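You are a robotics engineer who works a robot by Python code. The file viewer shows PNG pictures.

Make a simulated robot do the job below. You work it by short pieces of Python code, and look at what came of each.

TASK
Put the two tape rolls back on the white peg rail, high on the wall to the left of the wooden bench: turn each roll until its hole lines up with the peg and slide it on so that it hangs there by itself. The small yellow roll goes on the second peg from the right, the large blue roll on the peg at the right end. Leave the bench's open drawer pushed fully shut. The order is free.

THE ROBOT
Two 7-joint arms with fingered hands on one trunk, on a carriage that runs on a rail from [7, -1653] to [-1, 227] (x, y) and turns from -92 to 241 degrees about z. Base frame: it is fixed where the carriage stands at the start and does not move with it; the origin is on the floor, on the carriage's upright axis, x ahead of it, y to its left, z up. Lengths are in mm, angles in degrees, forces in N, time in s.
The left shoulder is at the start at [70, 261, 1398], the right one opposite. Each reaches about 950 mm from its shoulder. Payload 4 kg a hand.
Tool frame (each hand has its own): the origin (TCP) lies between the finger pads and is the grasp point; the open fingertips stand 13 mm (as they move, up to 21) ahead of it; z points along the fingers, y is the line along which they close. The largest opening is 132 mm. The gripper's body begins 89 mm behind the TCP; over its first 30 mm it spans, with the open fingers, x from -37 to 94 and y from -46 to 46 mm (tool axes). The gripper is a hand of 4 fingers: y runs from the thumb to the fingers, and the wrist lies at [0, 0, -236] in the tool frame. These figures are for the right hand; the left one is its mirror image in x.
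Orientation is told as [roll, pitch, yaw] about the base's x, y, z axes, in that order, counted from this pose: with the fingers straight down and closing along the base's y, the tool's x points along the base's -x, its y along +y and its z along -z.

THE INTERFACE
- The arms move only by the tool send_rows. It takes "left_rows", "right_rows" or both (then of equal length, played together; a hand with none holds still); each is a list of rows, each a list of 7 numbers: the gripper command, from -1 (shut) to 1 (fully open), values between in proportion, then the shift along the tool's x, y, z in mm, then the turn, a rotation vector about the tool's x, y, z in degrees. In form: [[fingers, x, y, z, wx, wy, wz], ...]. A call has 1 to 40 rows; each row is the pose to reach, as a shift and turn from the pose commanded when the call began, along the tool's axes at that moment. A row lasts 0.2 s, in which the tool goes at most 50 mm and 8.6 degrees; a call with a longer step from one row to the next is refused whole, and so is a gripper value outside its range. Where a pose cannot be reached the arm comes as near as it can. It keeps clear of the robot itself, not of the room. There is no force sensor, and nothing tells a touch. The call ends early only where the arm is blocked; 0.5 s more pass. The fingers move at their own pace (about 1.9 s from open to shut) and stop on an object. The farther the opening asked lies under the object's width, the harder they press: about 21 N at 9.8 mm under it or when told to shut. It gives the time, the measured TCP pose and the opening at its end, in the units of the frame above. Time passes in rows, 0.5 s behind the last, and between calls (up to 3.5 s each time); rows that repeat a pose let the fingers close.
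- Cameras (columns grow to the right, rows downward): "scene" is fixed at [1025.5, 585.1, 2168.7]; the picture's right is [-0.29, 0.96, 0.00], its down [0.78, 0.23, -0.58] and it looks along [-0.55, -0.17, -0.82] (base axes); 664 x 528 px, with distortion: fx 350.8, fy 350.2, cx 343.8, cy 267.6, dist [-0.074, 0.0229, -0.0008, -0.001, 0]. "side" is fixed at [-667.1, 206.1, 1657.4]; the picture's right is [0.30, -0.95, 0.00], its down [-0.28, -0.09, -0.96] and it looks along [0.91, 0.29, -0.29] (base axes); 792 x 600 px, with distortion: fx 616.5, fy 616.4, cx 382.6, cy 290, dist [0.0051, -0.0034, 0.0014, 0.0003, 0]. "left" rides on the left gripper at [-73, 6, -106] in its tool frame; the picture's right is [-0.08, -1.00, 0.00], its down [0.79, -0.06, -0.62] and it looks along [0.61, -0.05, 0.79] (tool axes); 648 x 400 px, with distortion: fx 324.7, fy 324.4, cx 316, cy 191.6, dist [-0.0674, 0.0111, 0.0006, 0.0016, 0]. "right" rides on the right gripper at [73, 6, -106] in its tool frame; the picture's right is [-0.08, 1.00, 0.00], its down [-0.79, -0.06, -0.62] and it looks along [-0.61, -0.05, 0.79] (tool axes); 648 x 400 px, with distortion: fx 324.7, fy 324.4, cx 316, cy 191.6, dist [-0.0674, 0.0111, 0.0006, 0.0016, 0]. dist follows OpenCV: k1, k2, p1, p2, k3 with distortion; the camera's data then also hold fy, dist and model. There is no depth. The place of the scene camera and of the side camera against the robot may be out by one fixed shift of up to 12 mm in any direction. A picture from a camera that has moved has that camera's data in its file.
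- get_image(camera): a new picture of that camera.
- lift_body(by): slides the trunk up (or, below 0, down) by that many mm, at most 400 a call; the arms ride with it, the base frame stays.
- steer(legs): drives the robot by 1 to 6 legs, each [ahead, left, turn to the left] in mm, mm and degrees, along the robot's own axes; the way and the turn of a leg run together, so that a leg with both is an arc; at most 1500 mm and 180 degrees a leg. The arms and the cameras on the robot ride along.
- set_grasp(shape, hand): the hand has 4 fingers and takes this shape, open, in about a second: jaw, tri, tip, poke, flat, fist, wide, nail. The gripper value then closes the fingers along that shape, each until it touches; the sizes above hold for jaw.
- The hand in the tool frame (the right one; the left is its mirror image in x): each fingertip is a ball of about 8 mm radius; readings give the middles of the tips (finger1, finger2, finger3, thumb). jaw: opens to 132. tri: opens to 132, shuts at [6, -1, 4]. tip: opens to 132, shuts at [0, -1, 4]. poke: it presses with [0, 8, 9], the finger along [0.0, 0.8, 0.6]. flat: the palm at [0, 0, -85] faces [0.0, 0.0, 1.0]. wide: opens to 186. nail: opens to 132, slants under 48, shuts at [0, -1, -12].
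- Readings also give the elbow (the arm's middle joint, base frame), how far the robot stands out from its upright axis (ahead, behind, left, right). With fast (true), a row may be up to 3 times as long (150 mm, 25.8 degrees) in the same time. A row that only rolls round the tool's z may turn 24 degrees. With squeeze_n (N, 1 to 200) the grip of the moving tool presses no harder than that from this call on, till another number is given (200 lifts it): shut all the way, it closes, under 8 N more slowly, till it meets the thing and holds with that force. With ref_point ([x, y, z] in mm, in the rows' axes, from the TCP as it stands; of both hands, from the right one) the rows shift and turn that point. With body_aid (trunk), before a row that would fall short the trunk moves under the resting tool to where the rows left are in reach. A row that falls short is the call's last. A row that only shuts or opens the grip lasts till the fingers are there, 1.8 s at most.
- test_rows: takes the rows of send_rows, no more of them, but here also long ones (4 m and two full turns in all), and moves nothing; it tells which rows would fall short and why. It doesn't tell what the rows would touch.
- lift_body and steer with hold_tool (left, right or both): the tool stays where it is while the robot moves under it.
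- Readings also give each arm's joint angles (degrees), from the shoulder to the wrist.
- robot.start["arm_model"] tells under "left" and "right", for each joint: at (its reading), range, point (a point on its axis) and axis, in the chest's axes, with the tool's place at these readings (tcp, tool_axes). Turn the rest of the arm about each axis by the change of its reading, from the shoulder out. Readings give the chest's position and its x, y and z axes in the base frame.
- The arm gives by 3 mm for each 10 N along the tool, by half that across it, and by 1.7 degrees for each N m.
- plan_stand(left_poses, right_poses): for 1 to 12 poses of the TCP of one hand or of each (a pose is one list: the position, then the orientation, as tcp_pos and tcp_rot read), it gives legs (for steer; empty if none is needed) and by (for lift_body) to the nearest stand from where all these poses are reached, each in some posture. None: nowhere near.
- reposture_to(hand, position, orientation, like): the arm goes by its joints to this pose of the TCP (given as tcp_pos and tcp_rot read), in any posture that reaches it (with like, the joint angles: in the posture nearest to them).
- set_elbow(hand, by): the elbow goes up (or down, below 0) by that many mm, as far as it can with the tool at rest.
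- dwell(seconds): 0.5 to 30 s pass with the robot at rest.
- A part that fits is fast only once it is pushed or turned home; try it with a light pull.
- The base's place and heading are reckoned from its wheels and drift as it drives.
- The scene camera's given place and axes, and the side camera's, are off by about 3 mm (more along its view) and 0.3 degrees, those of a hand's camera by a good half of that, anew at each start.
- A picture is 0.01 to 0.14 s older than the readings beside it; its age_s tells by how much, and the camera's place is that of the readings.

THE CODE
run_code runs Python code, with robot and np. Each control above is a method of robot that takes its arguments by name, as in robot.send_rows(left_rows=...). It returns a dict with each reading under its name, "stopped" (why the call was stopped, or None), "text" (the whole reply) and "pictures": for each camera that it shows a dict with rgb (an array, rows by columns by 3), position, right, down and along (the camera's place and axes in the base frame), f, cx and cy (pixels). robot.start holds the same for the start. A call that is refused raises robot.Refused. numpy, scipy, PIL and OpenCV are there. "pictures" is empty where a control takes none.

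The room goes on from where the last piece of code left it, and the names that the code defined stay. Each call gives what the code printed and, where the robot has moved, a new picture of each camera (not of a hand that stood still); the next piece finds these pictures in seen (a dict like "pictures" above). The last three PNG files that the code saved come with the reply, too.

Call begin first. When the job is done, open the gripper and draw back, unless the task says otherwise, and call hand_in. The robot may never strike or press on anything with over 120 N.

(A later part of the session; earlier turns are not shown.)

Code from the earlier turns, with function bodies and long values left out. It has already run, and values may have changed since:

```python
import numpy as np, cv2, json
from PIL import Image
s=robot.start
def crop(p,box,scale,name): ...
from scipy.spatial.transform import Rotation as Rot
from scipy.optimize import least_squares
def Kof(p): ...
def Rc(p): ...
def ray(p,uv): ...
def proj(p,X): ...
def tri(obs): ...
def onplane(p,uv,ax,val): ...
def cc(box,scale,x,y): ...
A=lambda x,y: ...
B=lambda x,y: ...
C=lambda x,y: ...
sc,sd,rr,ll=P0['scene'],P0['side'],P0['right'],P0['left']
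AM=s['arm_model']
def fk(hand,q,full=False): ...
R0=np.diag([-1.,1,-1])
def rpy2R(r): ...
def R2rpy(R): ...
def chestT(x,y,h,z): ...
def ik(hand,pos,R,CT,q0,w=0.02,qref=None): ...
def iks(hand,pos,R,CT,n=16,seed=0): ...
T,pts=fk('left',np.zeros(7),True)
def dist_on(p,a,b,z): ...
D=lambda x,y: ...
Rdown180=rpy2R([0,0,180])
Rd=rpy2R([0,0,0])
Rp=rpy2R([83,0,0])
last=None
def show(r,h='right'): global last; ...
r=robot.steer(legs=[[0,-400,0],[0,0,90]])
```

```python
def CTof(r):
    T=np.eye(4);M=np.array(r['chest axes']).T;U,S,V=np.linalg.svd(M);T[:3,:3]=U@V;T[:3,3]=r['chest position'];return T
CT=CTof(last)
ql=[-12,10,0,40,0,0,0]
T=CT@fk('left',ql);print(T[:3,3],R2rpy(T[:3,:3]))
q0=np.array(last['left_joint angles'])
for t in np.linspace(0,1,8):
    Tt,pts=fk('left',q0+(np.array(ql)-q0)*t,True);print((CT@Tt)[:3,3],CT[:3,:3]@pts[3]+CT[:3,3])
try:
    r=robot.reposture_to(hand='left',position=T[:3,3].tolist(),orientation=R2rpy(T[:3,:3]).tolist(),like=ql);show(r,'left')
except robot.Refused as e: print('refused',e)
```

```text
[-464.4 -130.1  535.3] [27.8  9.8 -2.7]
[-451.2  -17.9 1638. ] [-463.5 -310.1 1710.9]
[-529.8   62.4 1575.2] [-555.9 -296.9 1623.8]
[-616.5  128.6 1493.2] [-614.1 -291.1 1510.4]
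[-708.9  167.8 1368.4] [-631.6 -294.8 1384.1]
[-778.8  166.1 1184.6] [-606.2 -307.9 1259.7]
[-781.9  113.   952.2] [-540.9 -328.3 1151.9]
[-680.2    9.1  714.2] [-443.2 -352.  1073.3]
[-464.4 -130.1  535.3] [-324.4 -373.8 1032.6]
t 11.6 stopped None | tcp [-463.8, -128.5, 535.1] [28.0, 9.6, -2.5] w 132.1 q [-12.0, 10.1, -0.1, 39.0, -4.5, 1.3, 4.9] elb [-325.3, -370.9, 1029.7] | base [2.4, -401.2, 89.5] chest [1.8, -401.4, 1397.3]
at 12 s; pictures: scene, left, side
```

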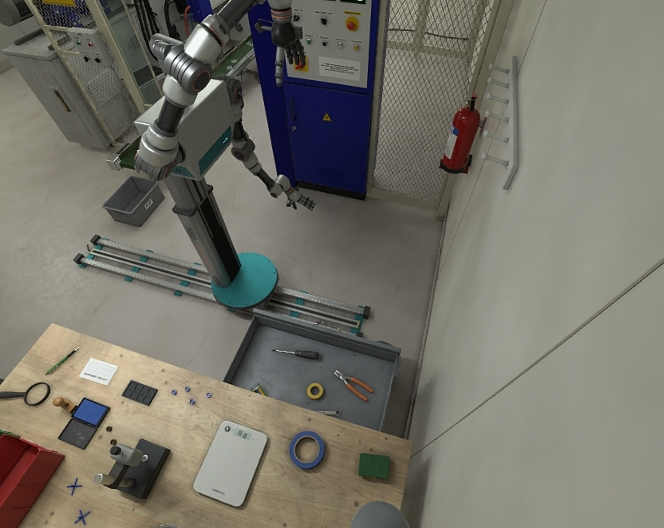

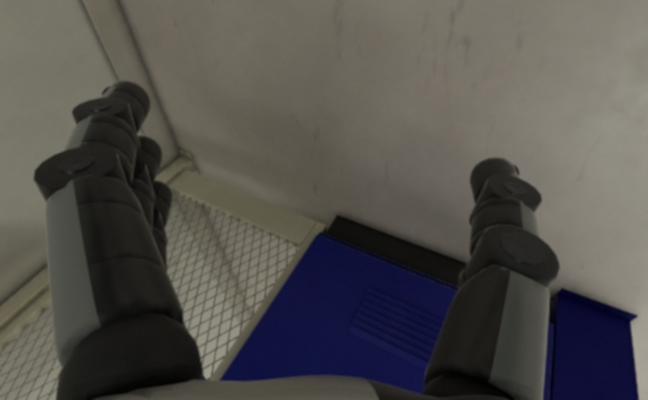

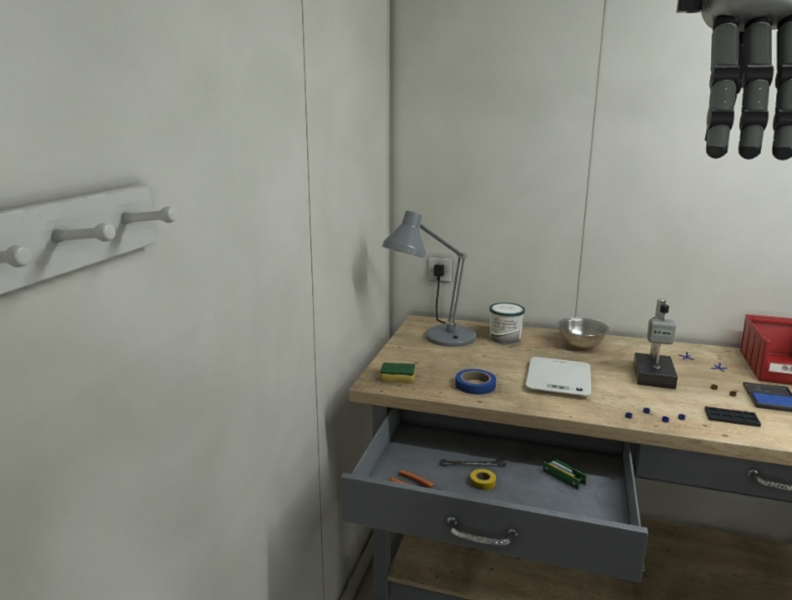

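```python
def Rpeg(roll,tilt=7):
    # tool z along the peg (into the wall, tilted down); roll about tool z; roll 0: camera on -x, fingers up; 180: camera on +x, fingers down
    return rpy2R([90-tilt,0,0])@Rot.from_euler('z',roll,degrees=True).as_matrix()
CTa=chestT(0,50,90,1350)
for nm,pos,R in [('y yaw0',[681,366,770],rpy2R([0,0,0])),('y yaw45',[681,366,770],rpy2R([0,0,45])),('y yaw-45',[681,366,770],rpy2R([0,0,-45])),('y yaw-90',[681,366,770],rpy2R([0,0,-90])),
  ('peg2 r0',[-72,780,1503],Rpeg(0)),('peg2 r180',[-72,780,1503],Rpeg(180)),('peg2pre r180',[-72,620,1520],Rpeg(180)),('peg1 r180',[53,780,1473],Rpeg(180))]:
    print(nm)
    for o in iks('right',np.array(pos,float),R,CTa,16): print('  ',*o)
```

```text
y yaw0
   [ -9.1  77.5 -37.1  88.4  73.9 -44.5   8.5] 55.58896867712856 [ 620.6  129.  1248. ]
   [-17.9  46.   11.2  85.7  48.5 -77.5 -11.1] 37.53759974744506 [ 533.1   71.  1098.3]
   [ 44.9  10.3  94.   67.3 -46.7 -78.6 -83.8] 33.34008609867377 [ 358.7  373.2 1092.9]
   [ 32.9   9.3  77.4  70.  -30.1 -87.3 -74. ] 27.729951327238595 [ 351.4  322.7 1049.1]
   [ -18.3   54.7   11.6   65.4 -117.9   68.5  151.4] 20.609434665503443 [ 568.9   83.2 1141.1]
   [ 14.7  79.1 -66.8  64.4 -74.5  39.1 154.9] 17.061847834749358 [ 621.4  157.  1257.6]
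   [ -1.1  76.6 -43.9  64.1 -82.4  43.8 156.2] 15.803916111533937 [ 618.3  140.5 1241.9]
   [ -8.3  74.1 -31.7  64.  -87.7  47.3 156.6] 15.433214003142638 [ 614.9  129.4 1229.8]
   [ 78.7  29.4 145.8  88.6 103.5  40.4  50.6] 1.1509922993934367 [ 459.5  424.6 1262.8]
   [170.  102.8 144.2  88.4  73.6 -44.9   8.4] 2.842170943040401e-14 [ 620.3  127.7 1246.7]
y yaw45
   [ 13.3  79.  -65.   64.4 -75.1  39.4 110.1] 61.93462224640328 [ 621.3  155.8 1256.6]
   [ -18.5   62.7   -1.5   64.5 -106.5   60.4  109.7] 47.54324415017931 [ 591.7   95.4 1177.3]
   [-22.3  64.9  -8.5  87.7  64.2 -59.  -43.3] 43.67350782227169 [ 596.3   87.  1188. ]
   [  42.3    9.8   90.3   67.8  -43.   -80.7 -126.8] 32.835690011083884 [ 355.6  363.1 1082.1]
   [  24.    10.4   65.7   72.4  -17.7  -91.9 -110.5] 23.11309712352528 [ 356.6  278.7 1025.3]
   [ 74.1  24.5 140.3  88.3 108.1  47.6   8.5] 6.738588892224158 [ 433.9  431.4 1236.3]
y yaw-45
   [-13.2  75.9 -30.9  88.3  72.6 -46.6  52.7] 52.819830029992325 [ 618.4  121.9 1240.2]
   [ 52.5  12.6 105.   65.9 -57.4 -71.7 -43.8] 35.58002244474022 [ 371.7  398.  1125.9]
   [ 42.    9.8  89.9  67.8 -42.7 -80.9 -36.6] 32.80907497018811 [ 355.4  362.1 1081.2]
   [ 33.2   9.3  77.9  69.9 -30.5 -87.1 -29.3] 27.935191496822824 [ 351.4  324.3 1050.2]
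   [ 18.   12.2  58.   74.3  -9.  -94.  -14. ] 21.001278188737714 [ 365.8  246.5 1014.1]
   [   6.9   78.1  -55.9   64.3  -78.    41.2 -159.4] 12.622058566839428 [ 620.3  149.7 1251. ]
   [ 79.7  30.5 147.   88.6 102.5  38.8  95.1] 2.2737367544323206e-13 [ 465.   422.4 1268. ]
   [170.  102.8 144.2  88.4  73.6 -44.9  53.4] 2.842170943040401e-14 [ 620.3  127.7 1246.7]
   [  -2.9   26.6   51.    72.2 -161.3   91.6  172. ] 2.842170943040401e-14 [ 449.6  123.2 1027.2]
y yaw-90
   [   7.8   78.3  -57.3   64.3  -77.6   40.9 -114.5] 57.52864197331742 [ 620.5  150.6 1251.9]
   [-11.7  76.5 -33.2  88.3  73.1 -45.8  98. ] 54.278607932664876 [ 619.3  124.7 1243.3]
   [-22.4  60.2  -2.9  87.3  60.7 -63.8  88.9] 43.62596785122293 [ 583.7   78.  1165.9]
   [ 31.9   9.4  76.   70.3 -28.6 -87.9  16.9] 27.108256328336594 [ 351.7  317.8 1045.9]
   [  18.4   11.6   79.4   79.7  164.    94.4 -170.4] 2.842170943040401e-14 [ 366.3  238.5 1011.4]
   [170.  102.8 144.2  88.4  73.7 -44.9  98.3] 2.842170943040401e-14 [ 620.3  127.7 1246.7]
peg2 r0
   [ 133.1   -1.8 -110.    73.9 -127.    65.6  -88.8] 21.240660776066303 [ 220.1  398.5 1596.1]
   [ 80.8  -9.6 -57.   82.1  -7.  -89.   57.4] 13.408642297502777 [ 173.1  481.1 1309.1]
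   [  73.9  -16.6  -26.9   87.6  161.1   87.  -153.6] 2.8729722520170355 [ 141.2  467.  1278.9]
   [ 72.1 -20.2 -41.9  78.9 -22.4 -84.7  43.1] 2.7655870430236718 [ 112.6  453.  1267. ]
peg2 r180
   [  93.2   -0.7  -74.4   85.7    9.6  -89.2 -106. ] 22.25054934915557 [ 226.   491.1 1379.1]
   [  82.6   -7.9  -59.8   82.7   -4.3  -89.4 -120. ] 15.078907453709895 [ 182.9  484.3 1318.8]
   [ 110.6    3.2  -77.5   77.9 -152.2   82.3   71.8] 11.84463508681958 [ 251.2  467.4 1487.8]
   [ 69.3 -23.  -19.7  89.1 153.9  83.8  18.5] 3.552713678800501e-15 [ 105.8  447.5 1258.1]
peg2pre r180
   [ 125.9    4.5  -81.6   99.6 -136.3   99.4   87.4] 15.56578155628965 [ 259.3  420.2 1572.8]
   [ 110.7    3.5  -84.2  113.8   30.  -110.5  -85.1] 4.539859705479415 [ 252.8  468.4 1485.4]
   [  78.2  -15.9  -56.3  105.   -14.1 -115.  -129.2] 1.4210854715202004e-14 [ 133.9  467.3 1295.2]
   [ 70.2 -23.  -31.3 113.5 151.7 111.4  17.7] 3.552713678800501e-15 [ 100.5  445.7 1261. ]
peg1 r180
   [  88.4   18.3  -73.6  103.9   10.3  -87.9 -106.2] 27.128500977335577 [ 349.4  483.3 1348.8]
   [  80.1   13.2  -62.9  102.5    3.4  -89.4 -116.4] 25.550396461549383 [ 319.   486.1 1300.9]
   [ 100.    21.5  -68.7   96.9 -156.2   83.6   65.6] 7.75092982526823 [ 370.6  469.8 1423.4]
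   [  91.4   19.1  -57.5   98.2 -162.7   86.6   56.8] 1.317997441661447 [ 357.9  480.2 1375.7]
   [ 57.  -23.   -3.9 106.4 157.3  80.6  -2.9] 3.552713678800501e-15 [ 113.6  423.9 1189.6]
at 12 s; pictures: none, as the robot has not moved
```

```python
CTa=chestT(0,0,89.5,1397)
for pos in [[-10,600,1510],[40,600,1510],[-72,690,1515],[-72,785,1503],[53,785,1475]]:
    q,e=ik('right',np.array(pos,float),Rpeg(180),CTa,[85,0,-65,95,0,-90,-115]);print(pos,q,e)
qv,e=ik('right',np.array([40,620,1510.]),Rpeg(180),CTa,[85,5,-65,95,0,-90,-115]);print(qv,e)
CT=CTof(last);T=CT@fk('right',qv)
q0=np.array(last['right_joint angles'])
for t in np.linspace(0,1,8):
    Tt,pts=fk('right',q0+(qv-q0)*t,True);print((CT@Tt)[:3,3],CT[:3,:3]@pts[3]+CT[:3,3])
try:
    r=robot.reposture_to(hand='right',position=T[:3,3].tolist(),orientation=R2rpy(T[:3,:3]).tolist(),like=qv.tolist());show(r)
except robot.Refused as e: print('refused',e)
```

```text
[-10, 600, 1510] [  78.8    2.3  -66.2  116.4   -2.9 -112.1 -115. ] 0.003161013933732847
[40, 600, 1510] [  77.2    9.   -63.3  122.8   -1.1 -111.8 -116.8] 0.0036771639174616897
[-72, 690, 1515] [  82.5   -3.8  -68.    93.1   -1.7  -96.  -112.2] 0.0008909291393627491
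[-72, 785, 1503] [  84.2   -5.1  -69.    74.2   -0.6  -79.  -110.9] 0.0037285893783611883
[53, 785, 1475] [  76.8   12.   -64.7   92.3   -0.3  -78.4 -114.7] 0.001973585396627695
[  78.    10.3  -63.9  120.     0.2 -108.1 -115.6] 0.003222220397955612
[ -34.5   81.2 1628.3] [ 173.4 -134.  1699.9]
[  -5.1  144.7 1563.6] [ 191.5  -84.3 1665.9]
[   8.7  196.6 1513. ] [ 210.1  -41.1 1623.1]
[   6.7  235.7 1478. ] [ 229.    -5.9 1572.9]
[  -4.   258.7 1461.1] [ 248.1   19.8 1516.7]
[ -10.4  263.5 1463.6] [ 267.5   34.9 1456.7]
[   1.8  249.8 1482.8] [ 287.    38.9 1394.8]
[  43.   218.5 1510.3] [ 306.6   31.6 1333.3]
t 14.4 stopped None | tcp [42.7, 218.1, 1509.3] [-83.0, 0.1, -179.9] w 132.0 q [134.5, 19.6, -119.4, 126.6, 35.3, -83.4, -59.9] elb [363.7, -68.3, 1639.2] | base [2.4, -401.3, 89.5] chest [1.6, -401.4, 1397.3]
at 14 s; pictures: scene, right, side
```

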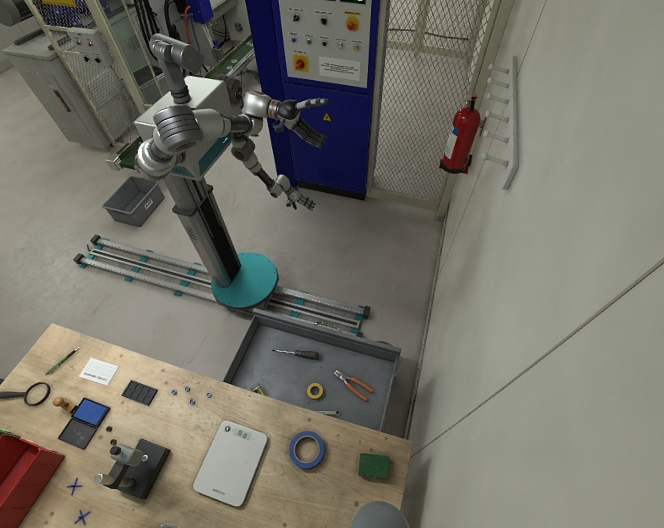

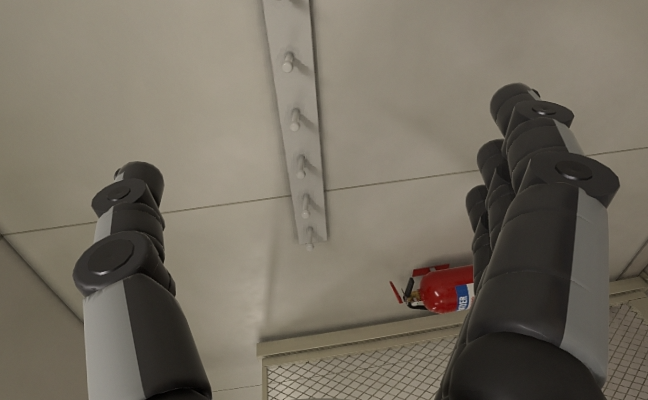

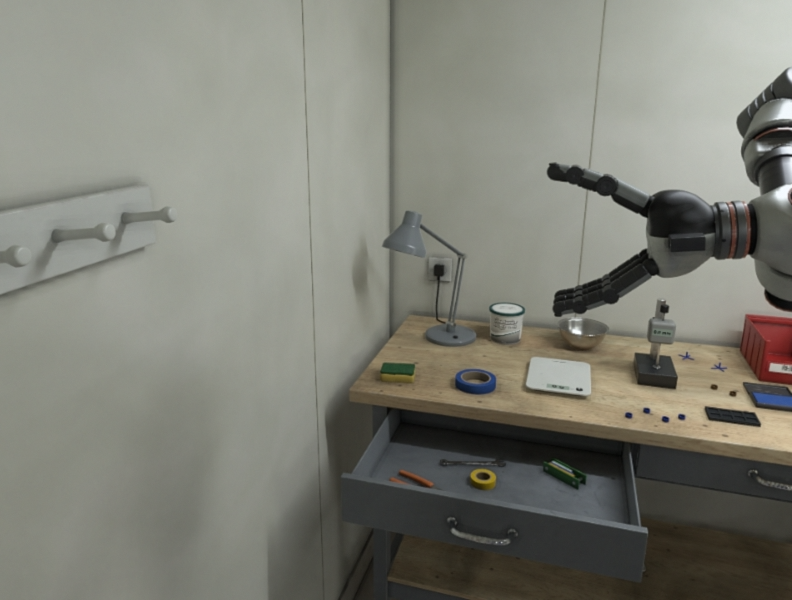

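```python
for g in [0.8,0.5,0.25,0.0,-0.2,1.0]:
    r=robot.send_rows(right_rows=[[g,0,0,0,0,0,0]]*3);print(g,r['right_gripper_width'],r['right_fingertips'],r['right_tcp_pos'],r['right_tcp_rot'],list(r['pictures']))
r=robot.steer(legs=[[400,0,0]]);show(r)
```

```text
0.8 117.2 [[22.4, 66.0, 4.8], [-0.4, 65.6, 5.0], [-22.8, 66.1, 4.6], [-0.1, -66.0, 4.1]] [42.9, 218.4, 1509.4] [-82.9, 0.0, -179.9] []
0.5 99.7 [[23.1, 57.5, 6.0], [0.0, 58.1, 5.2], [-23.5, 57.2, 4.6], [-0.2, -59.0, 3.8]] [42.9, 218.4, 1509.4] [-82.9, 0.0, -179.9] []
0.25 81.8 [[23.0, 49.0, 5.1], [0.5, 48.6, 4.9], [-23.3, 48.7, 5.2], [0.1, -51.2, 4.1]] [42.9, 218.4, 1509.4] [-82.9, 0.0, -179.9] []
0.0 66.6 [[22.4, 41.2, 5.1], [0.3, 41.2, 5.4], [-23.5, 41.1, 5.8], [-0.2, -44.1, 3.9]] [42.9, 218.4, 1509.4] [-82.9, 0.0, -179.9] []
-0.2 52.4 [[22.6, 33.9, 6.0], [-0.6, 34.3, 4.1], [-22.7, 34.4, 4.9], [-0.1, -34.7, 4.5]] [42.9, 218.4, 1509.4] [-82.9, 0.0, -179.9] []
1.0 131.3 [[23.0, 74.0, 5.2], [-0.2, 73.6, 5.6], [-22.8, 73.5, 4.6], [-0.6, -74.1, 4.2]] [42.9, 218.4, 1509.4] [-82.9, 0.0, -179.9] []
t 27.1 stopped None | tcp [36.0, 623.6, 1510.1] [-82.8, 0.0, -179.5] w 131.3 q [134.4, 19.7, -119.4, 126.6, 35.3, -83.4, -59.8] elb [362.2, 340.0, 1638.0] | base [0.3, 6.2, 89.5] chest [0.4, 2.4, 1397.8]
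at 27 s; pictures: scene, right, left, side
```

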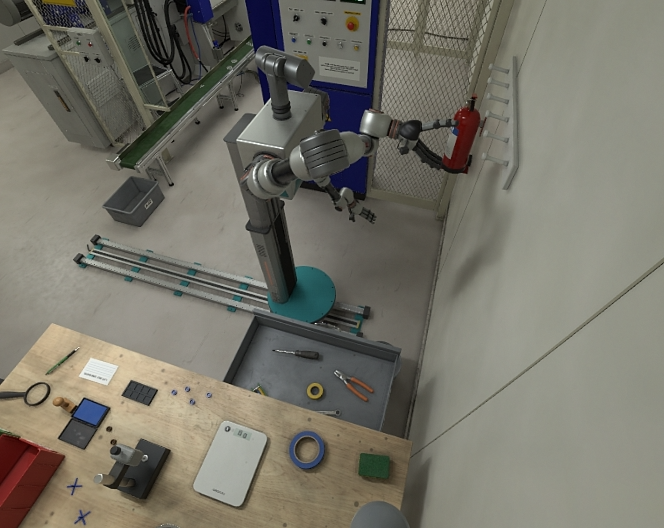

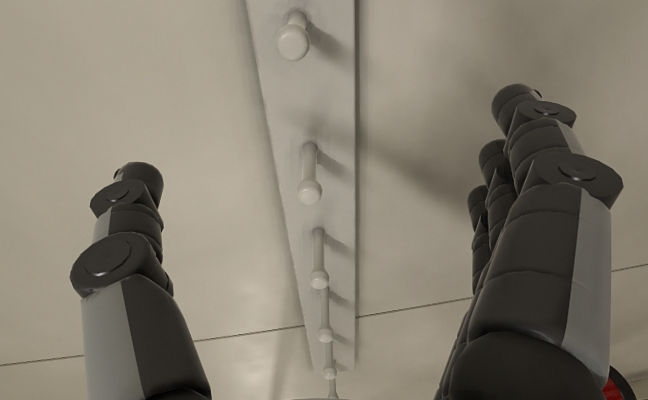

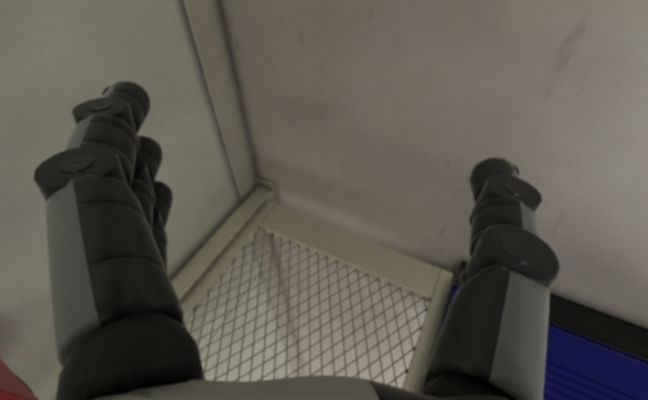

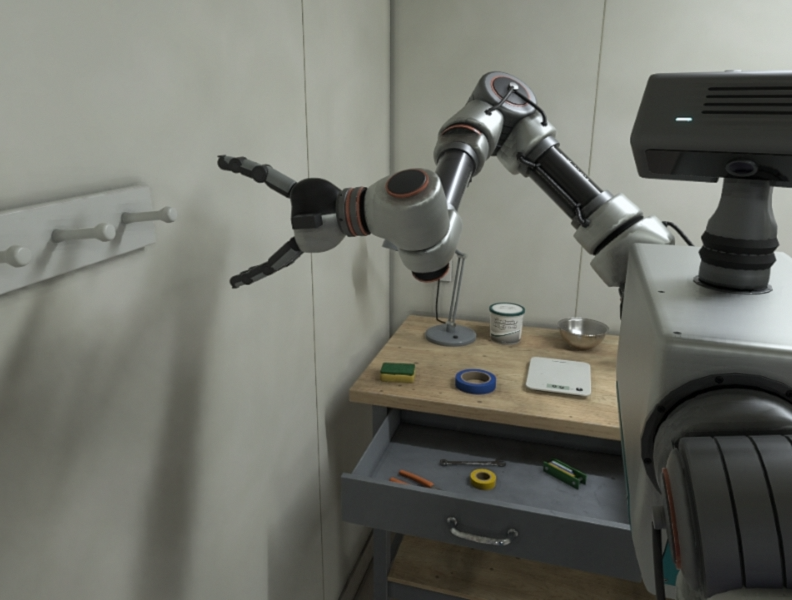

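```python
grip=1.0
def pose(r=None):
    r=r or last
    return np.array(r['right_tcp_pos'],float),rpy2R(r['right_tcp_rot'])
def mkrows(wps,step=30,astep=6,g=None,ease=True):
    p0,Ra=pose();g=grip if g is None else g
    rows=[];pp,Rp_=p0,Ra
    for p,R in wps:
        p=np.array(p,float);R=Rp_ if R is None else R
        rv=Rot.from_matrix(Rp_.T@R).as_rotvec()
        n=int(max(1,np.ceil(np.linalg.norm(p-pp)/step),np.ceil(np.degrees(np.linalg.norm(rv))/astep)))
        for i in range(1,n+1):
            t=i/n;pi=pp+(p-pp)*t;Ri=Rp_@Rot.from_rotvec(rv*t).as_matrix()
            rows.append([g]+(Ra.T@(pi-p0)).tolist()+np.degrees(Rot.from_matrix(Ra.T@Ri).as_rotvec()).tolist())
        pp,Rp_=p,R
    return rows
def move(wps,step=30,astep=6,g=None,hold=1,**kw):
    rows=mkrows(wps,step,astep,g);rows+= [rows[-1]]*hold
    assert len(rows)<=40,len(rows)
    r=robot.send_rows(right_rows=rows,**kw);show(r)
    if r['stopped']: print(r['text'])
    return r
def snap(cam='right'):
    r=robot.get_image(camera=cam);return r['pictures'][cam]
V=[seen['right']]
for pos in [[60,690,1515],[20,690,1560],[-55,690,1460],[-72,700,1515]]:
    r=move([(pos,Rpeg(180))]);V.append(snap())
def mosaic(ims,name,cols=2,scale=1):
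    ims=[i['rgb'] if isinstance(i,dict) else i for i in ims]
    h,w=ims[0].shape[:2];rows=(len(ims)+cols-1)//cols
    M=np.zeros((rows*h,cols*w,3),np.uint8)
    for k,i in enumerate(ims): M[k//cols*h:(k//cols+1)*h,k%cols*w:(k%cols+1)*w]=i
    Image.fromarray(M).resize((int(cols*w*scale),int(rows*h*scale)),Image.BICUBIC).save(name)
mosaic(V[1:],'a.png')
```

```text
t 28.2 stopped None | tcp [60.5, 688.9, 1513.2] [-83.3, -0.2, 179.8] w 131.3 q [130.8, 22.0, -121.9, 117.0, 30.6, -75.3, -64.1] elb [378.2, 352.6, 1612.9] | base [0.3, 6.2, 89.5] chest [0.4, 2.2, 1397.8]
t 29.5 stopped None | tcp [20.3, 689.1, 1563.0] [-82.7, 0.4, -179.7] w 131.3 q [134.2, 16.3, -117.9, 110.5, 39.1, -73.5, -68.7] elb [341.1, 345.0, 1640.8] | base [0.3, 6.2, 89.5] chest [0.5, 2.4, 1397.1]
t 31.1 stopped None | tcp [-56.6, 691.4, 1459.6] [-83.2, -0.1, 179.8] w 131.3 q [124.5, 3.6, -121.0, 105.9, 33.3, -80.7, -58.3] elb [259.5, 391.1, 1595.1] | base [0.3, 6.2, 89.5] chest [0.5, 2.1, 1396.7]
t 32.1 stopped None | tcp [-71.4, 702.1, 1515.7] [-83.2, -0.1, 179.8] w 131.3 q [128.0, 2.3, -117.7, 99.9, 38.9, -76.9, -64.3] elb [251.6, 374.2, 1617.4] | base [0.3, 6.3, 89.5] chest [0.3, 2.8, 1397.4]
at 32 s; pictures: scene, right, side, a.png
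```

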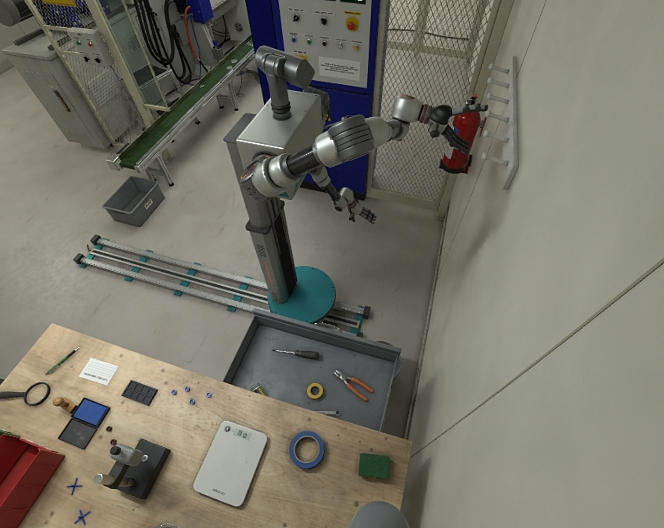

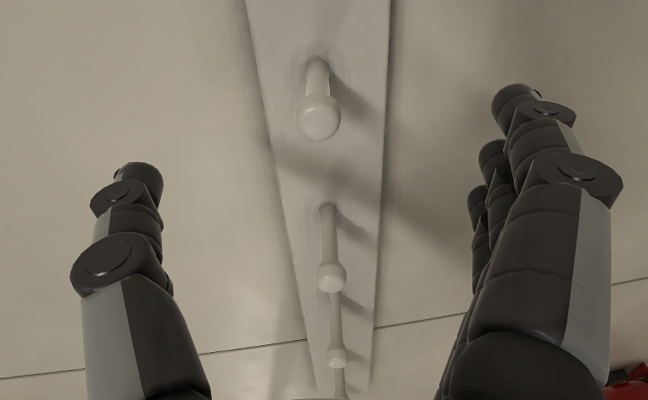

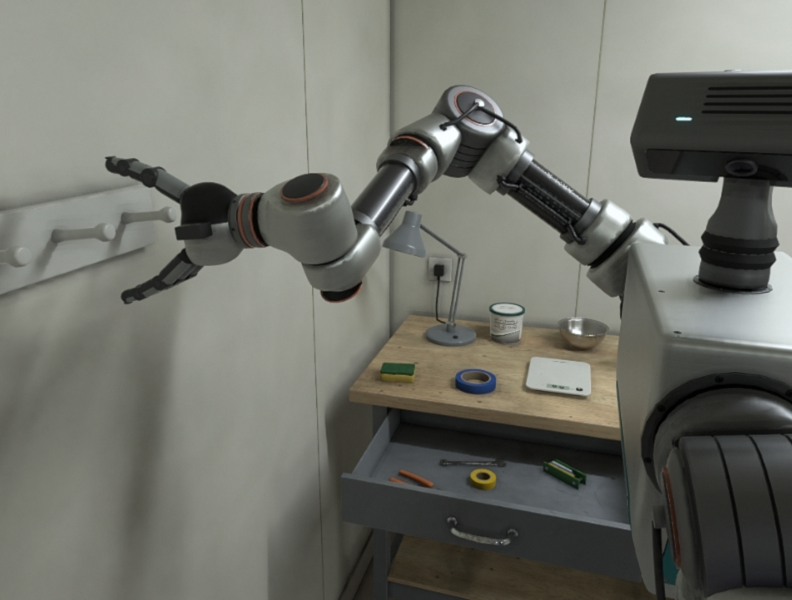

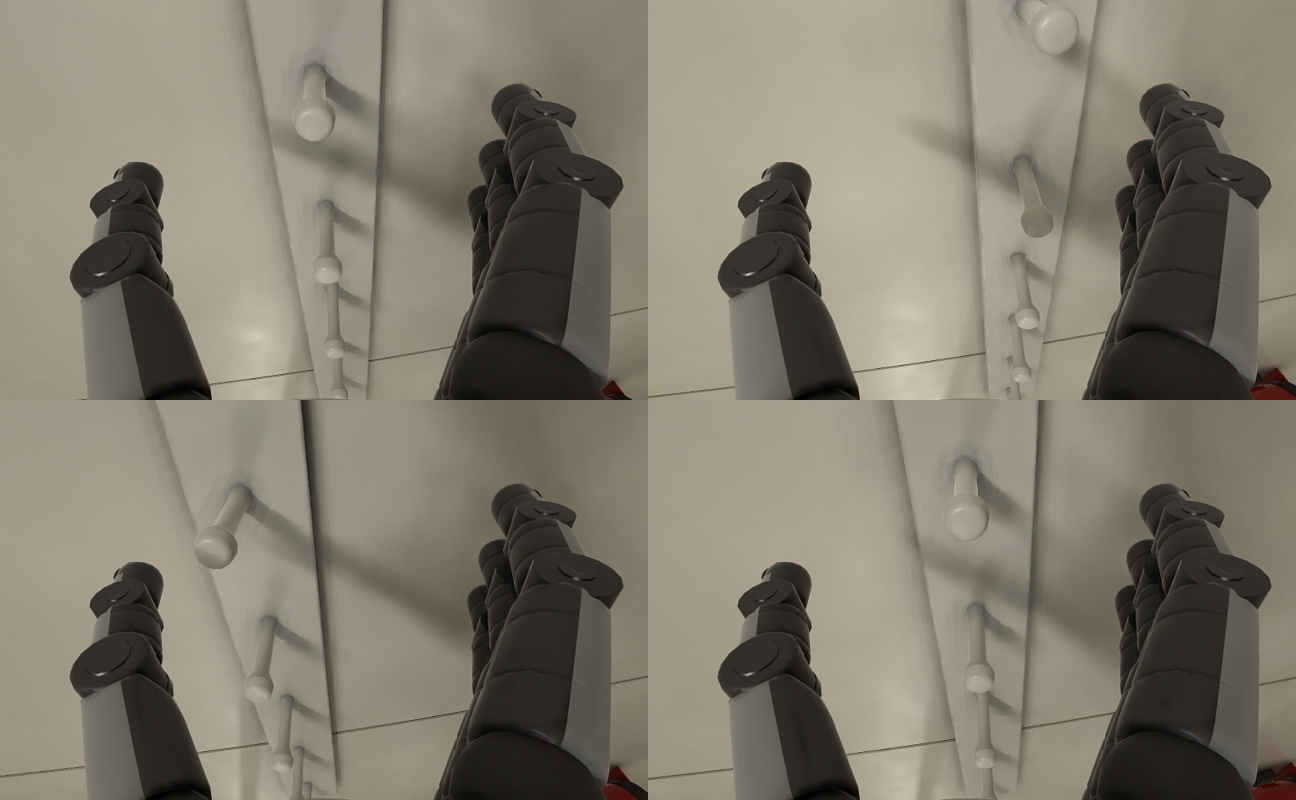

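```python
k1=[(V[0],(293,42)),(V[1],(313.5,119)),(V[2],(406,28))]
k2=[(V[0],(310,192)),(V[1],(328,269)),(V[2],(389,220)),(V[3],(215.5,147)),(V[4],(319,117))]
K1,e=tri(k1);print(K1,e);K2,e=tri(k2);print(K2,e)
b2=[(V[0],(309,149)),(V[1],(325,207)),(V[2],(374,163)),(V[3],(241,96)),(V[4],(317,68))]
B2,e=tri(b2);print(B2,e)
def circle(c,n,r,N=60):
    n=np.array(n,float);n/=np.linalg.norm(n);a=np.cross(n,[1,0,0] if abs(n[0])<.9 else [0,1,0]);a/=np.linalg.norm(a);b=np.cross(n,a)
    t=np.linspace(0,2*np.pi,N);return np.array(c)+r*(np.outer(np.cos(t),a)+np.outer(np.sin(t),b))
def zoom(p,ctr,half,scale,curves=(),pts=(),gain=1.0):
    x0,y0=int(ctr[0]-half),int(ctr[1]-half)
    im=np.array(Image.fromarray(p['rgb']).crop((x0,y0,x0+2*half,y0+2*half)).resize((2*half*scale,)*2,Image.BICUBIC))
    if gain!=1: im=np.clip((im.astype(float)-im.mean())*gain+128,0,255).astype(np.uint8)
    for cv_,col in curves:
        uv=(proj(p,cv_)-[x0,y0]+.5)*scale-.5
        cv2.polylines(im,[np.round(uv*16).astype(np.int32)],False,col,1,cv2.LINE_AA,4)
    for X,col in pts:
        uv=(proj(p,X)-[x0,y0]+.5)*scale-.5;cv2.drawMarker(im,tuple(int(round(a)) for a in uv),col,cv2.MARKER_CROSS,10,1)
    return im
ax=(B2-K2)/np.linalg.norm(B2-K2);print(ax*100)
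ims=[]
for K,obs in ((K1,k1),(K2,k2)):
    for p,uv in obs:
        ims.append(zoom(p,(uv[0],uv[1]-22),55,4,[(circle(K,ax,11),(255,0,0)),(circle(K+B2-K2,ax,7.5),(0,0,255))],gain=2))
mosaic(ims,'a.png',4,0.9)
```

```text
[  58.7  743.4 1510.2] [array([-1.4,  0.4]), array([ 0.7, -1.6]), array([1.1, 1.4])]
[ -66.7  743.  1509.7] [array([-0.7, -0.4]), array([ 0.5, -1.5]), array([1.6, 2.2]), array([ 0.3, -1.4]), array([-2. ,  1.6])]
[ -65.6  814.6 1501.6] [array([ 0.4, -0.6]), array([ 0.7, -1.1]), array([0.9, 1.3]), array([-1.5, -1.8]), array([-1.4,  2.8])]
[  1.6  99.4 -11.2]
at 32 s; pictures: a.png
```

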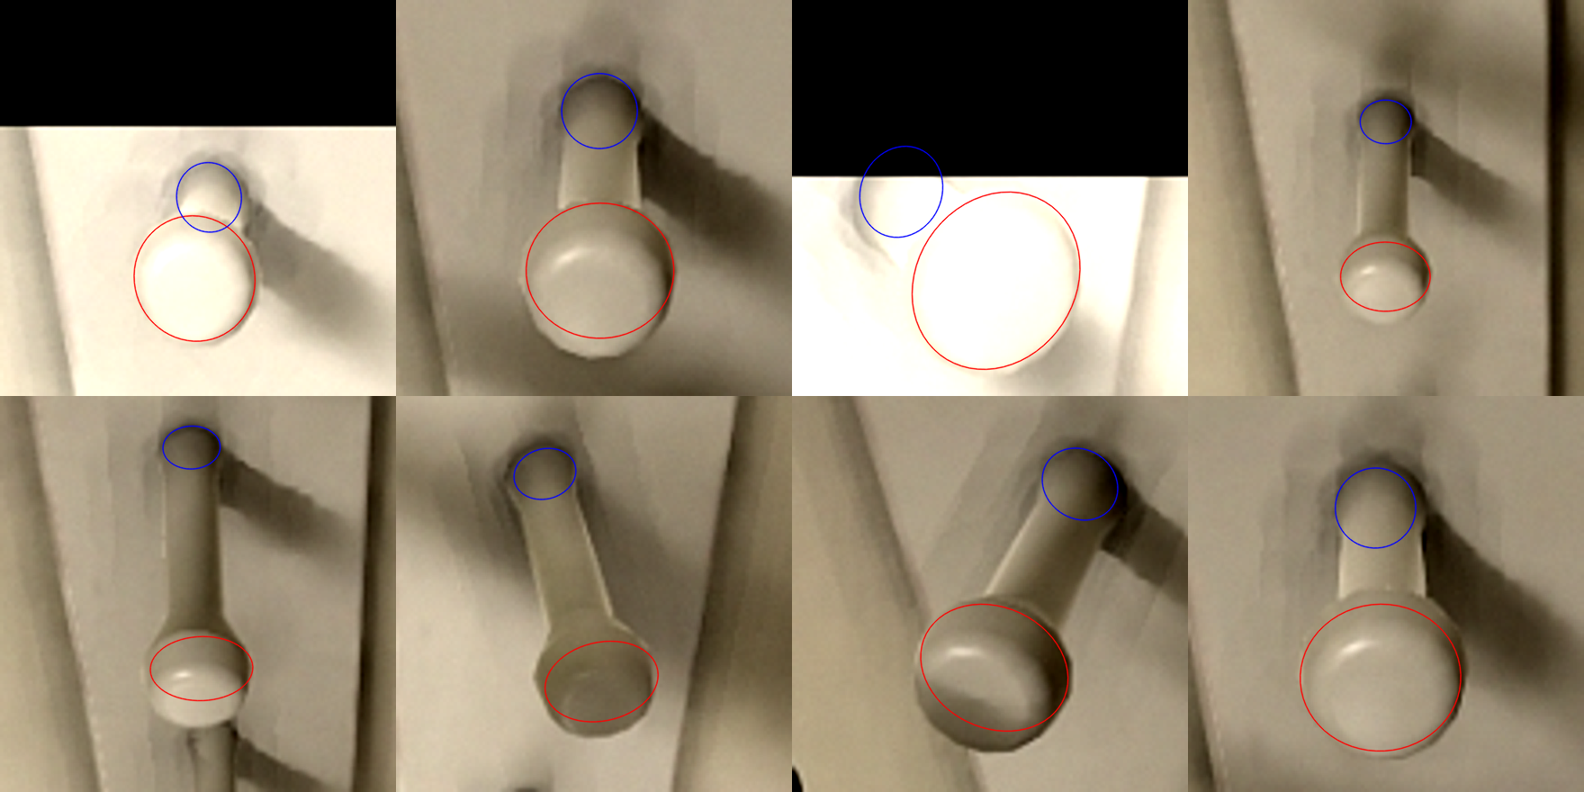

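```python
r=move([([20,620,1480],Rpeg(180))])
CT=CTof(last);q0=np.array(last['right_joint angles'])
Rg=rpy2R([0,0,20])
q1,e=ik('right',np.array([640,366,1000.]),Rg,CT,[20,60,-50,95,60,-60,-20]);print(q1,e)
def jpath(q0,q1,CT,n=8,verbose=True):
    out=[]
    for t in np.linspace(0,1,n+1)[1:]:
        Tt,pts=fk('right',q0+(q1-q0)*t,True);Tb=CT@Tt;out.append((Tb[:3,3],Tb[:3,:3]))
        if verbose: print(Tb[:3,3],'z',Tb[:3,2]*100,'x',Tb[:3,0]*100,'elb',CT[:3,:3]@pts[3]+CT[:3,3])
    return out
W=jpath(q0,q1,CT)
rows=mkrows(W,step=40,astep=8);print(len(rows))
print(robot.test_rows(right_rows=rows[:40])['text'])
```

```text
t 33.7 stopped None | tcp [20.3, 618.8, 1479.1] [-82.9, 0.1, -179.7] w 131.3 q [131.4, 16.3, -120.2, 127.0, 33.5, -86.9, -56.5] elb [341.0, 357.8, 1625.5] | base [0.3, 6.3, 89.5] chest [0.7, 2.7, 1397.3]
[ 21.6  97.5 -56.  111.6  83.6 -55.7  -1.6] 0.006195520240826678
[  73.4  651.1 1395.1] z [  1.8  90.9 -41.7] x [ 93.3 -16.5 -32. ] elb [ 402.7  384.  1547.9]
[ 136.2  665.2 1302.6] z [  0.6  75.8 -65.2] x [ 73.7 -44.4 -51. ] elb [ 460.5  381.1 1466.5]
[ 208.8  656.8 1207.9] z [ -2.8  58.  -81.4] x [ 43.9 -72.5 -53.1] elb [ 512.8  349.2 1395.3]
[ 290.3  624.6 1119.6] z [ -6.8  40.7 -91.1] x [  8.6 -90.7 -41.2] elb [ 557.6  294.6 1345. ]
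[ 378.5  570.7 1047.4] z [ -9.7  26.3 -96. ] x [-27.  -93.5 -22.9] elb [ 593.5  227.9 1323. ]
[ 469.8  501.8 1000.2] z [-10.   15.3 -98.3] x [-57.8 -81.3  -6.8] elb [ 618.9  161.5 1331.9]
[559.1 428.8 984.2] z [ -6.7   6.8 -99.5] x [-80.6 -59.2   1.4] elb [ 632.9  108.3 1368.7]
[ 640.  366. 1000.] z [   0.   -0. -100.] x [-94.  -34.2   0. ] elb [ 634.7   78.7 1425.6]
30
every row is in reach
right fingertips at the last pose, as now bent (base frame): [[593.0, 426.0, 995.0], [614.0, 434.0, 995.0], [636.0, 441.0, 995.0], [666.0, 293.0, 997.0]]
at 34 s; pictures: scene, right, side
```

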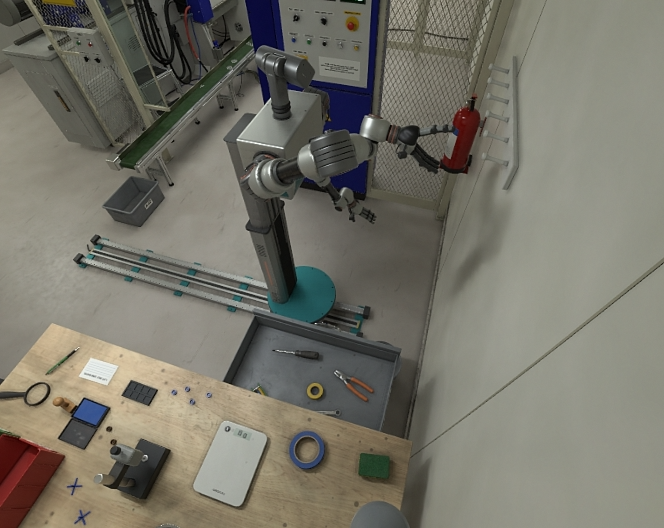

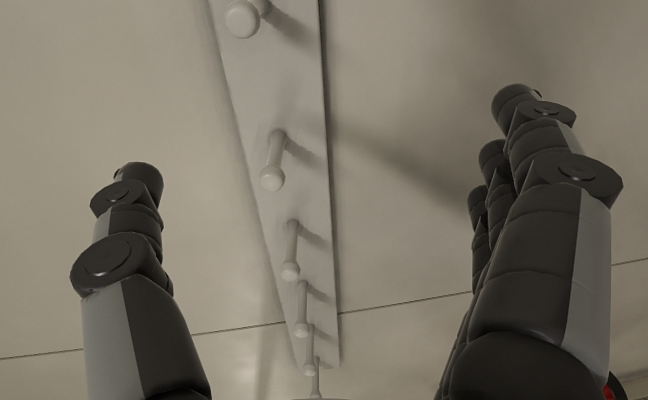

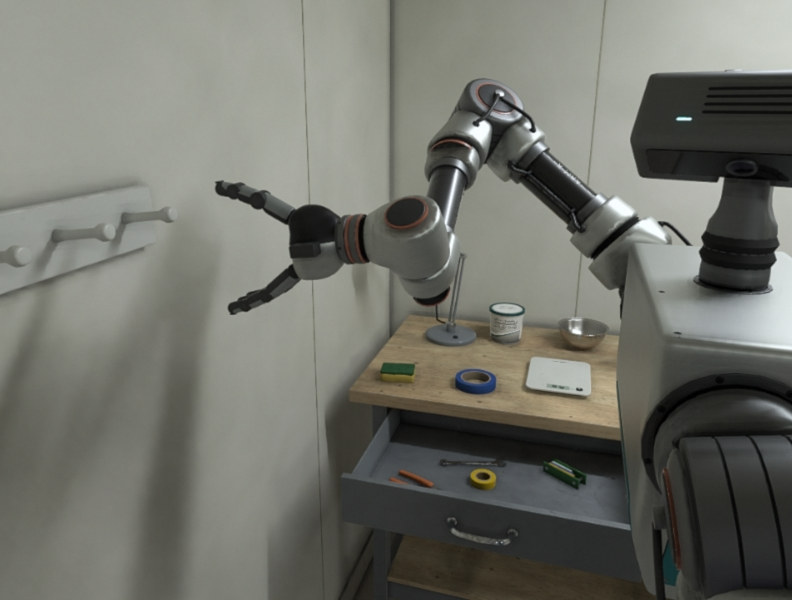

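```python
Wdown=W
r=move(W,step=40,astep=8)
```

```text
t 40.2 stopped None | tcp [638.8, 365.4, 999.0] [-0.2, 0.0, 20.0] w 131.3 q [87.8, 96.7, -115.5, 111.5, 79.3, -64.4, -2.8] elb [633.1, 55.8, 1383.2] | base [0.3, 6.3, 89.5] chest [1.1, 3.0, 1396.8]
at 40 s; pictures: scene, right, side
```

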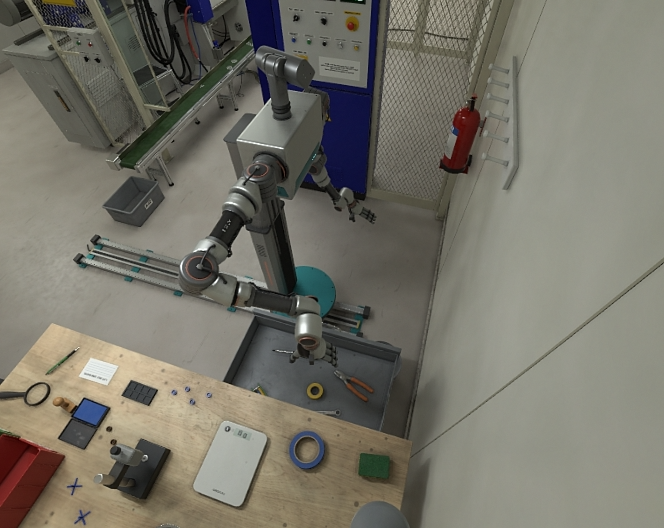

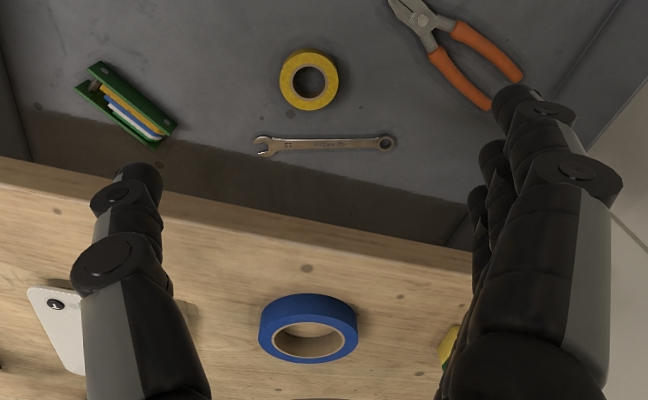

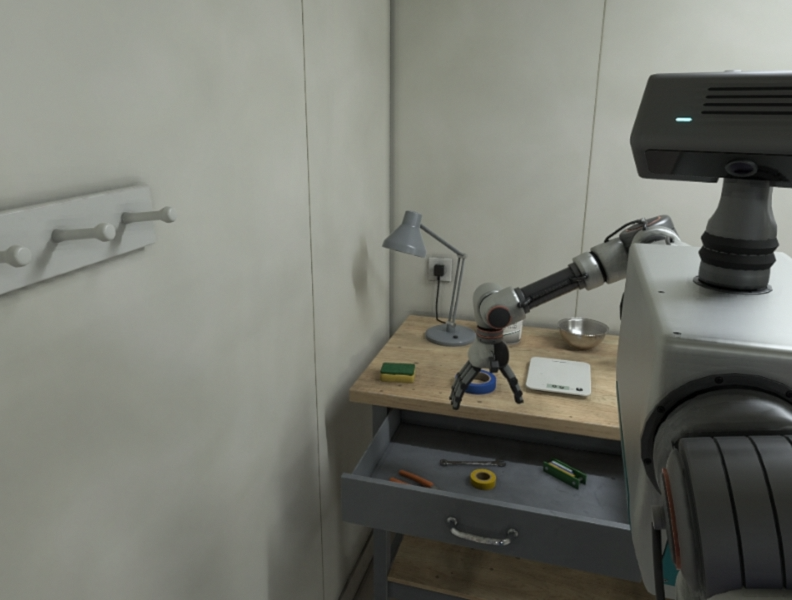

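```python
VY=[seen['right']]
grip=0.45
for pos in [[590,340,900],[700,380,900],[675,366,840]]:
    r=move([(pos,Rg)]);VY.append(snap())
mosaic(VY,'a.png')
```

```text
t 41.7 stopped None | tcp [590.6, 338.4, 899.9] [0.0, 0.0, 19.9] w 95.3 q [76.2, 89.7, -124.5, 112.6, 66.5, -46.4, 12.3] elb [632.7, 93.7, 1374.5] | base [0.3, 6.2, 89.5] chest [0.3, 2.8, 1398.1]
t 43.1 stopped None | tcp [698.8, 381.4, 900.6] [0.1, 0.1, 19.9] w 95.4 q [75.7, 83.5, -119.4, 88.8, 89.1, -46.3, -14.1] elb [630.6, 135.4, 1367.1] | base [0.3, 6.2, 89.5] chest [0.2, 3.0, 1398.1]
t 44.1 stopped None | tcp [674.9, 365.9, 837.7] [0.0, 0.0, 19.9] w 95.4 q [67.5, 78.5, -122.0, 87.5, 86.0, -35.9, -7.8] elb [621.4, 157.2, 1341.8] | base [0.3, 6.2, 89.5] chest [0.5, 3.2, 1398.1]
at 44 s; pictures: scene, right, side, a.png
```

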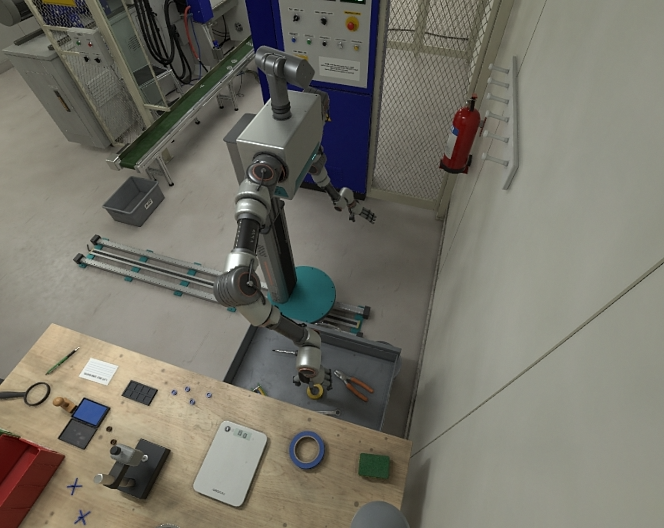

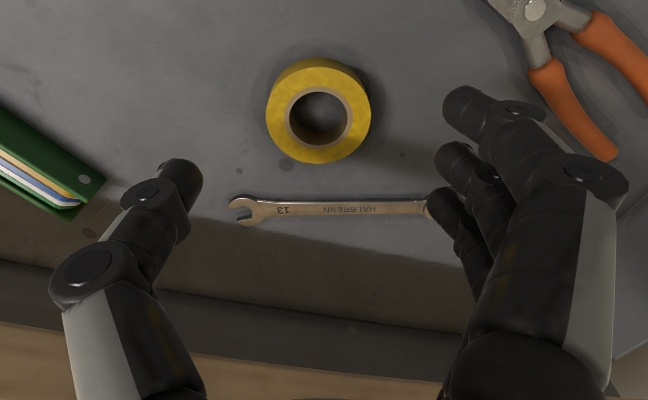

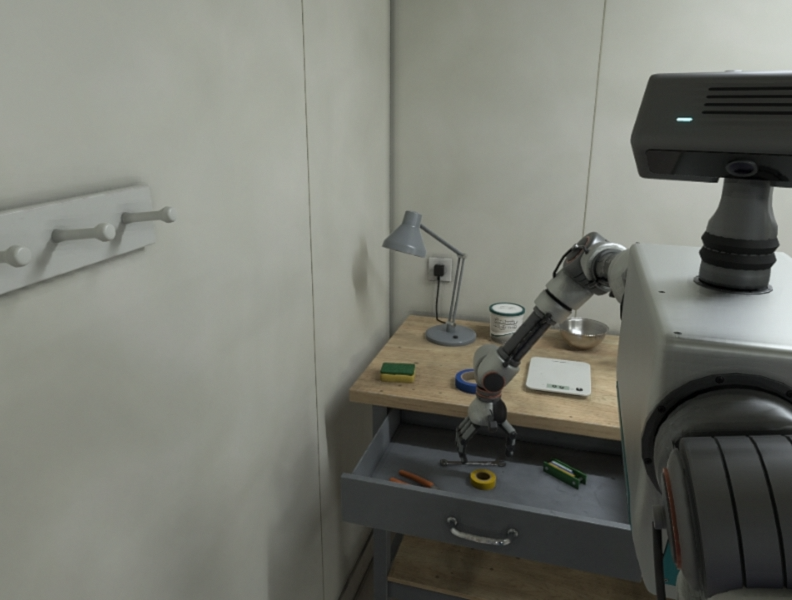

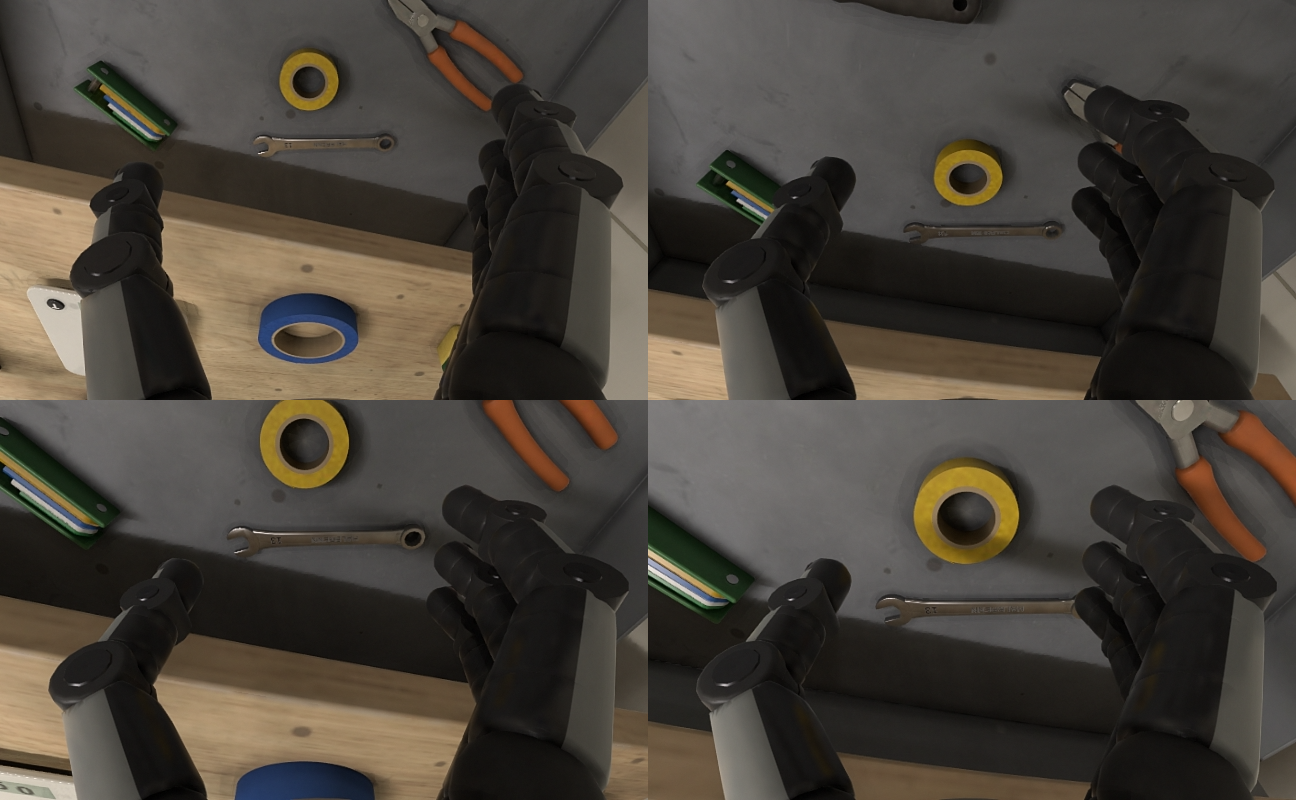

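```python
def colmask(p,which):
    hsv=cv2.cvtColor(p['rgb'],cv2.COLOR_RGB2HSV).astype(int)
    if which=='y': m=(hsv[...,0]>=19)&(hsv[...,0]<=34)&(hsv[...,1]>150)&(hsv[...,2]>35)
    else: m=(hsv[...,0]>=100)&(hsv[...,0]<=125)&(hsv[...,1]>100)&(hsv[...,2]>25)
    return m.astype(np.uint8)
def outlines(p,which,near):
    m=colmask(p,which);m=cv2.morphologyEx(m,cv2.MORPH_OPEN,np.ones((2,2),np.uint8)) if False else m
    cs,h=cv2.findContours(m,cv2.RETR_CCOMP,cv2.CHAIN_APPROX_NONE)
    best=max([i for i in range(len(cs)) if h[0][i][3]<0 and np.linalg.norm(cs[i][:,0].mean(0)-near)<80],key=lambda i:cv2.contourArea(cs[i]))
    ch=[i for i in range(len(cs)) if h[0][i][3]==best]
    inner=cs[max(ch,key=lambda i:cv2.contourArea(cs[i]))][:,0].astype(float) if ch else None
    o=cs[best][:,0].astype(float);H,W_=m.shape
    o=o[(o[:,0]>1)&(o[:,1]>1)&(o[:,0]<W_-2)&(o[:,1]<H-2)]
    return o,inner
def sdist(poly,pts):
    poly=poly.astype(np.float32);return np.array([cv2.pointPolygonTest(poly,(float(a),float(b)),True) for a,b in pts])
def fitroll(views,which,x0):
    data=[(p,)+outlines(p,which,proj(p,x0[:3])) for p in views]
    def f(x):
        res=[]
        for p,o,inn in data:
            c=x[:3];n=[0,0,1]
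            top=proj(p,circle(c,n,x[3],90));bot=proj(p,circle(c-[0,0,x[5]],n,x[3],90))
            hull=cv2.convexHull(np.vstack([top,bot]).astype(np.float32))[:,0]
            res.append(sdist(hull,o[::3])-0.5)
            if inn is not None: res.append(sdist(proj(p,circle(c,n,x[4],90)),inn[::3])+0.5)
        return np.concatenate(res)
    r=least_squares(f,x0,loss='soft_l1',diff_step=None,x_scale=1,jac=lambda x:np.array([(f(x+d)-f(x-d))/0.4 for d in np.eye(6)*0.2]).T)
    return r.x,np.sqrt(np.mean(r.fun**2))
xY,e=fitroll(VY,'y',np.array([681,366,769,32,18,22.]));print(xY,e)
ims=[zoom(p,proj(p,xY[:3]),65,4,[(circle(xY[:3],[0,0,1],xY[3]),(255,0,0)),(circle(xY[:3],[0,0,1],xY[4]),(255,0,0)),(circle(xY[:3],[0,0,1],16),(0,255,255)),(circle(xY[:3]-[0,0,xY[5]],[0,0,1],xY[3]),(0,0,255))]) for p in VY]
mosaic(ims,'a.png')
print('floor spot',tri([(VY[0],(292,114)),(VY[1],(302,212)),(VY[2],(278,95)),(VY[3],(286,164))]))
```

```text
[684.7 369.1 767.   31.1  20.3  15.4] 0.916948339262304
floor spot (array([720.9, 359.6, 773.8]), [array([-1.1, -0.5]), array([-1.4, -2.3]), array([ 1.6, -2.4]), array([2.1, 7. ])])
at 44 s; pictures: a.png
```

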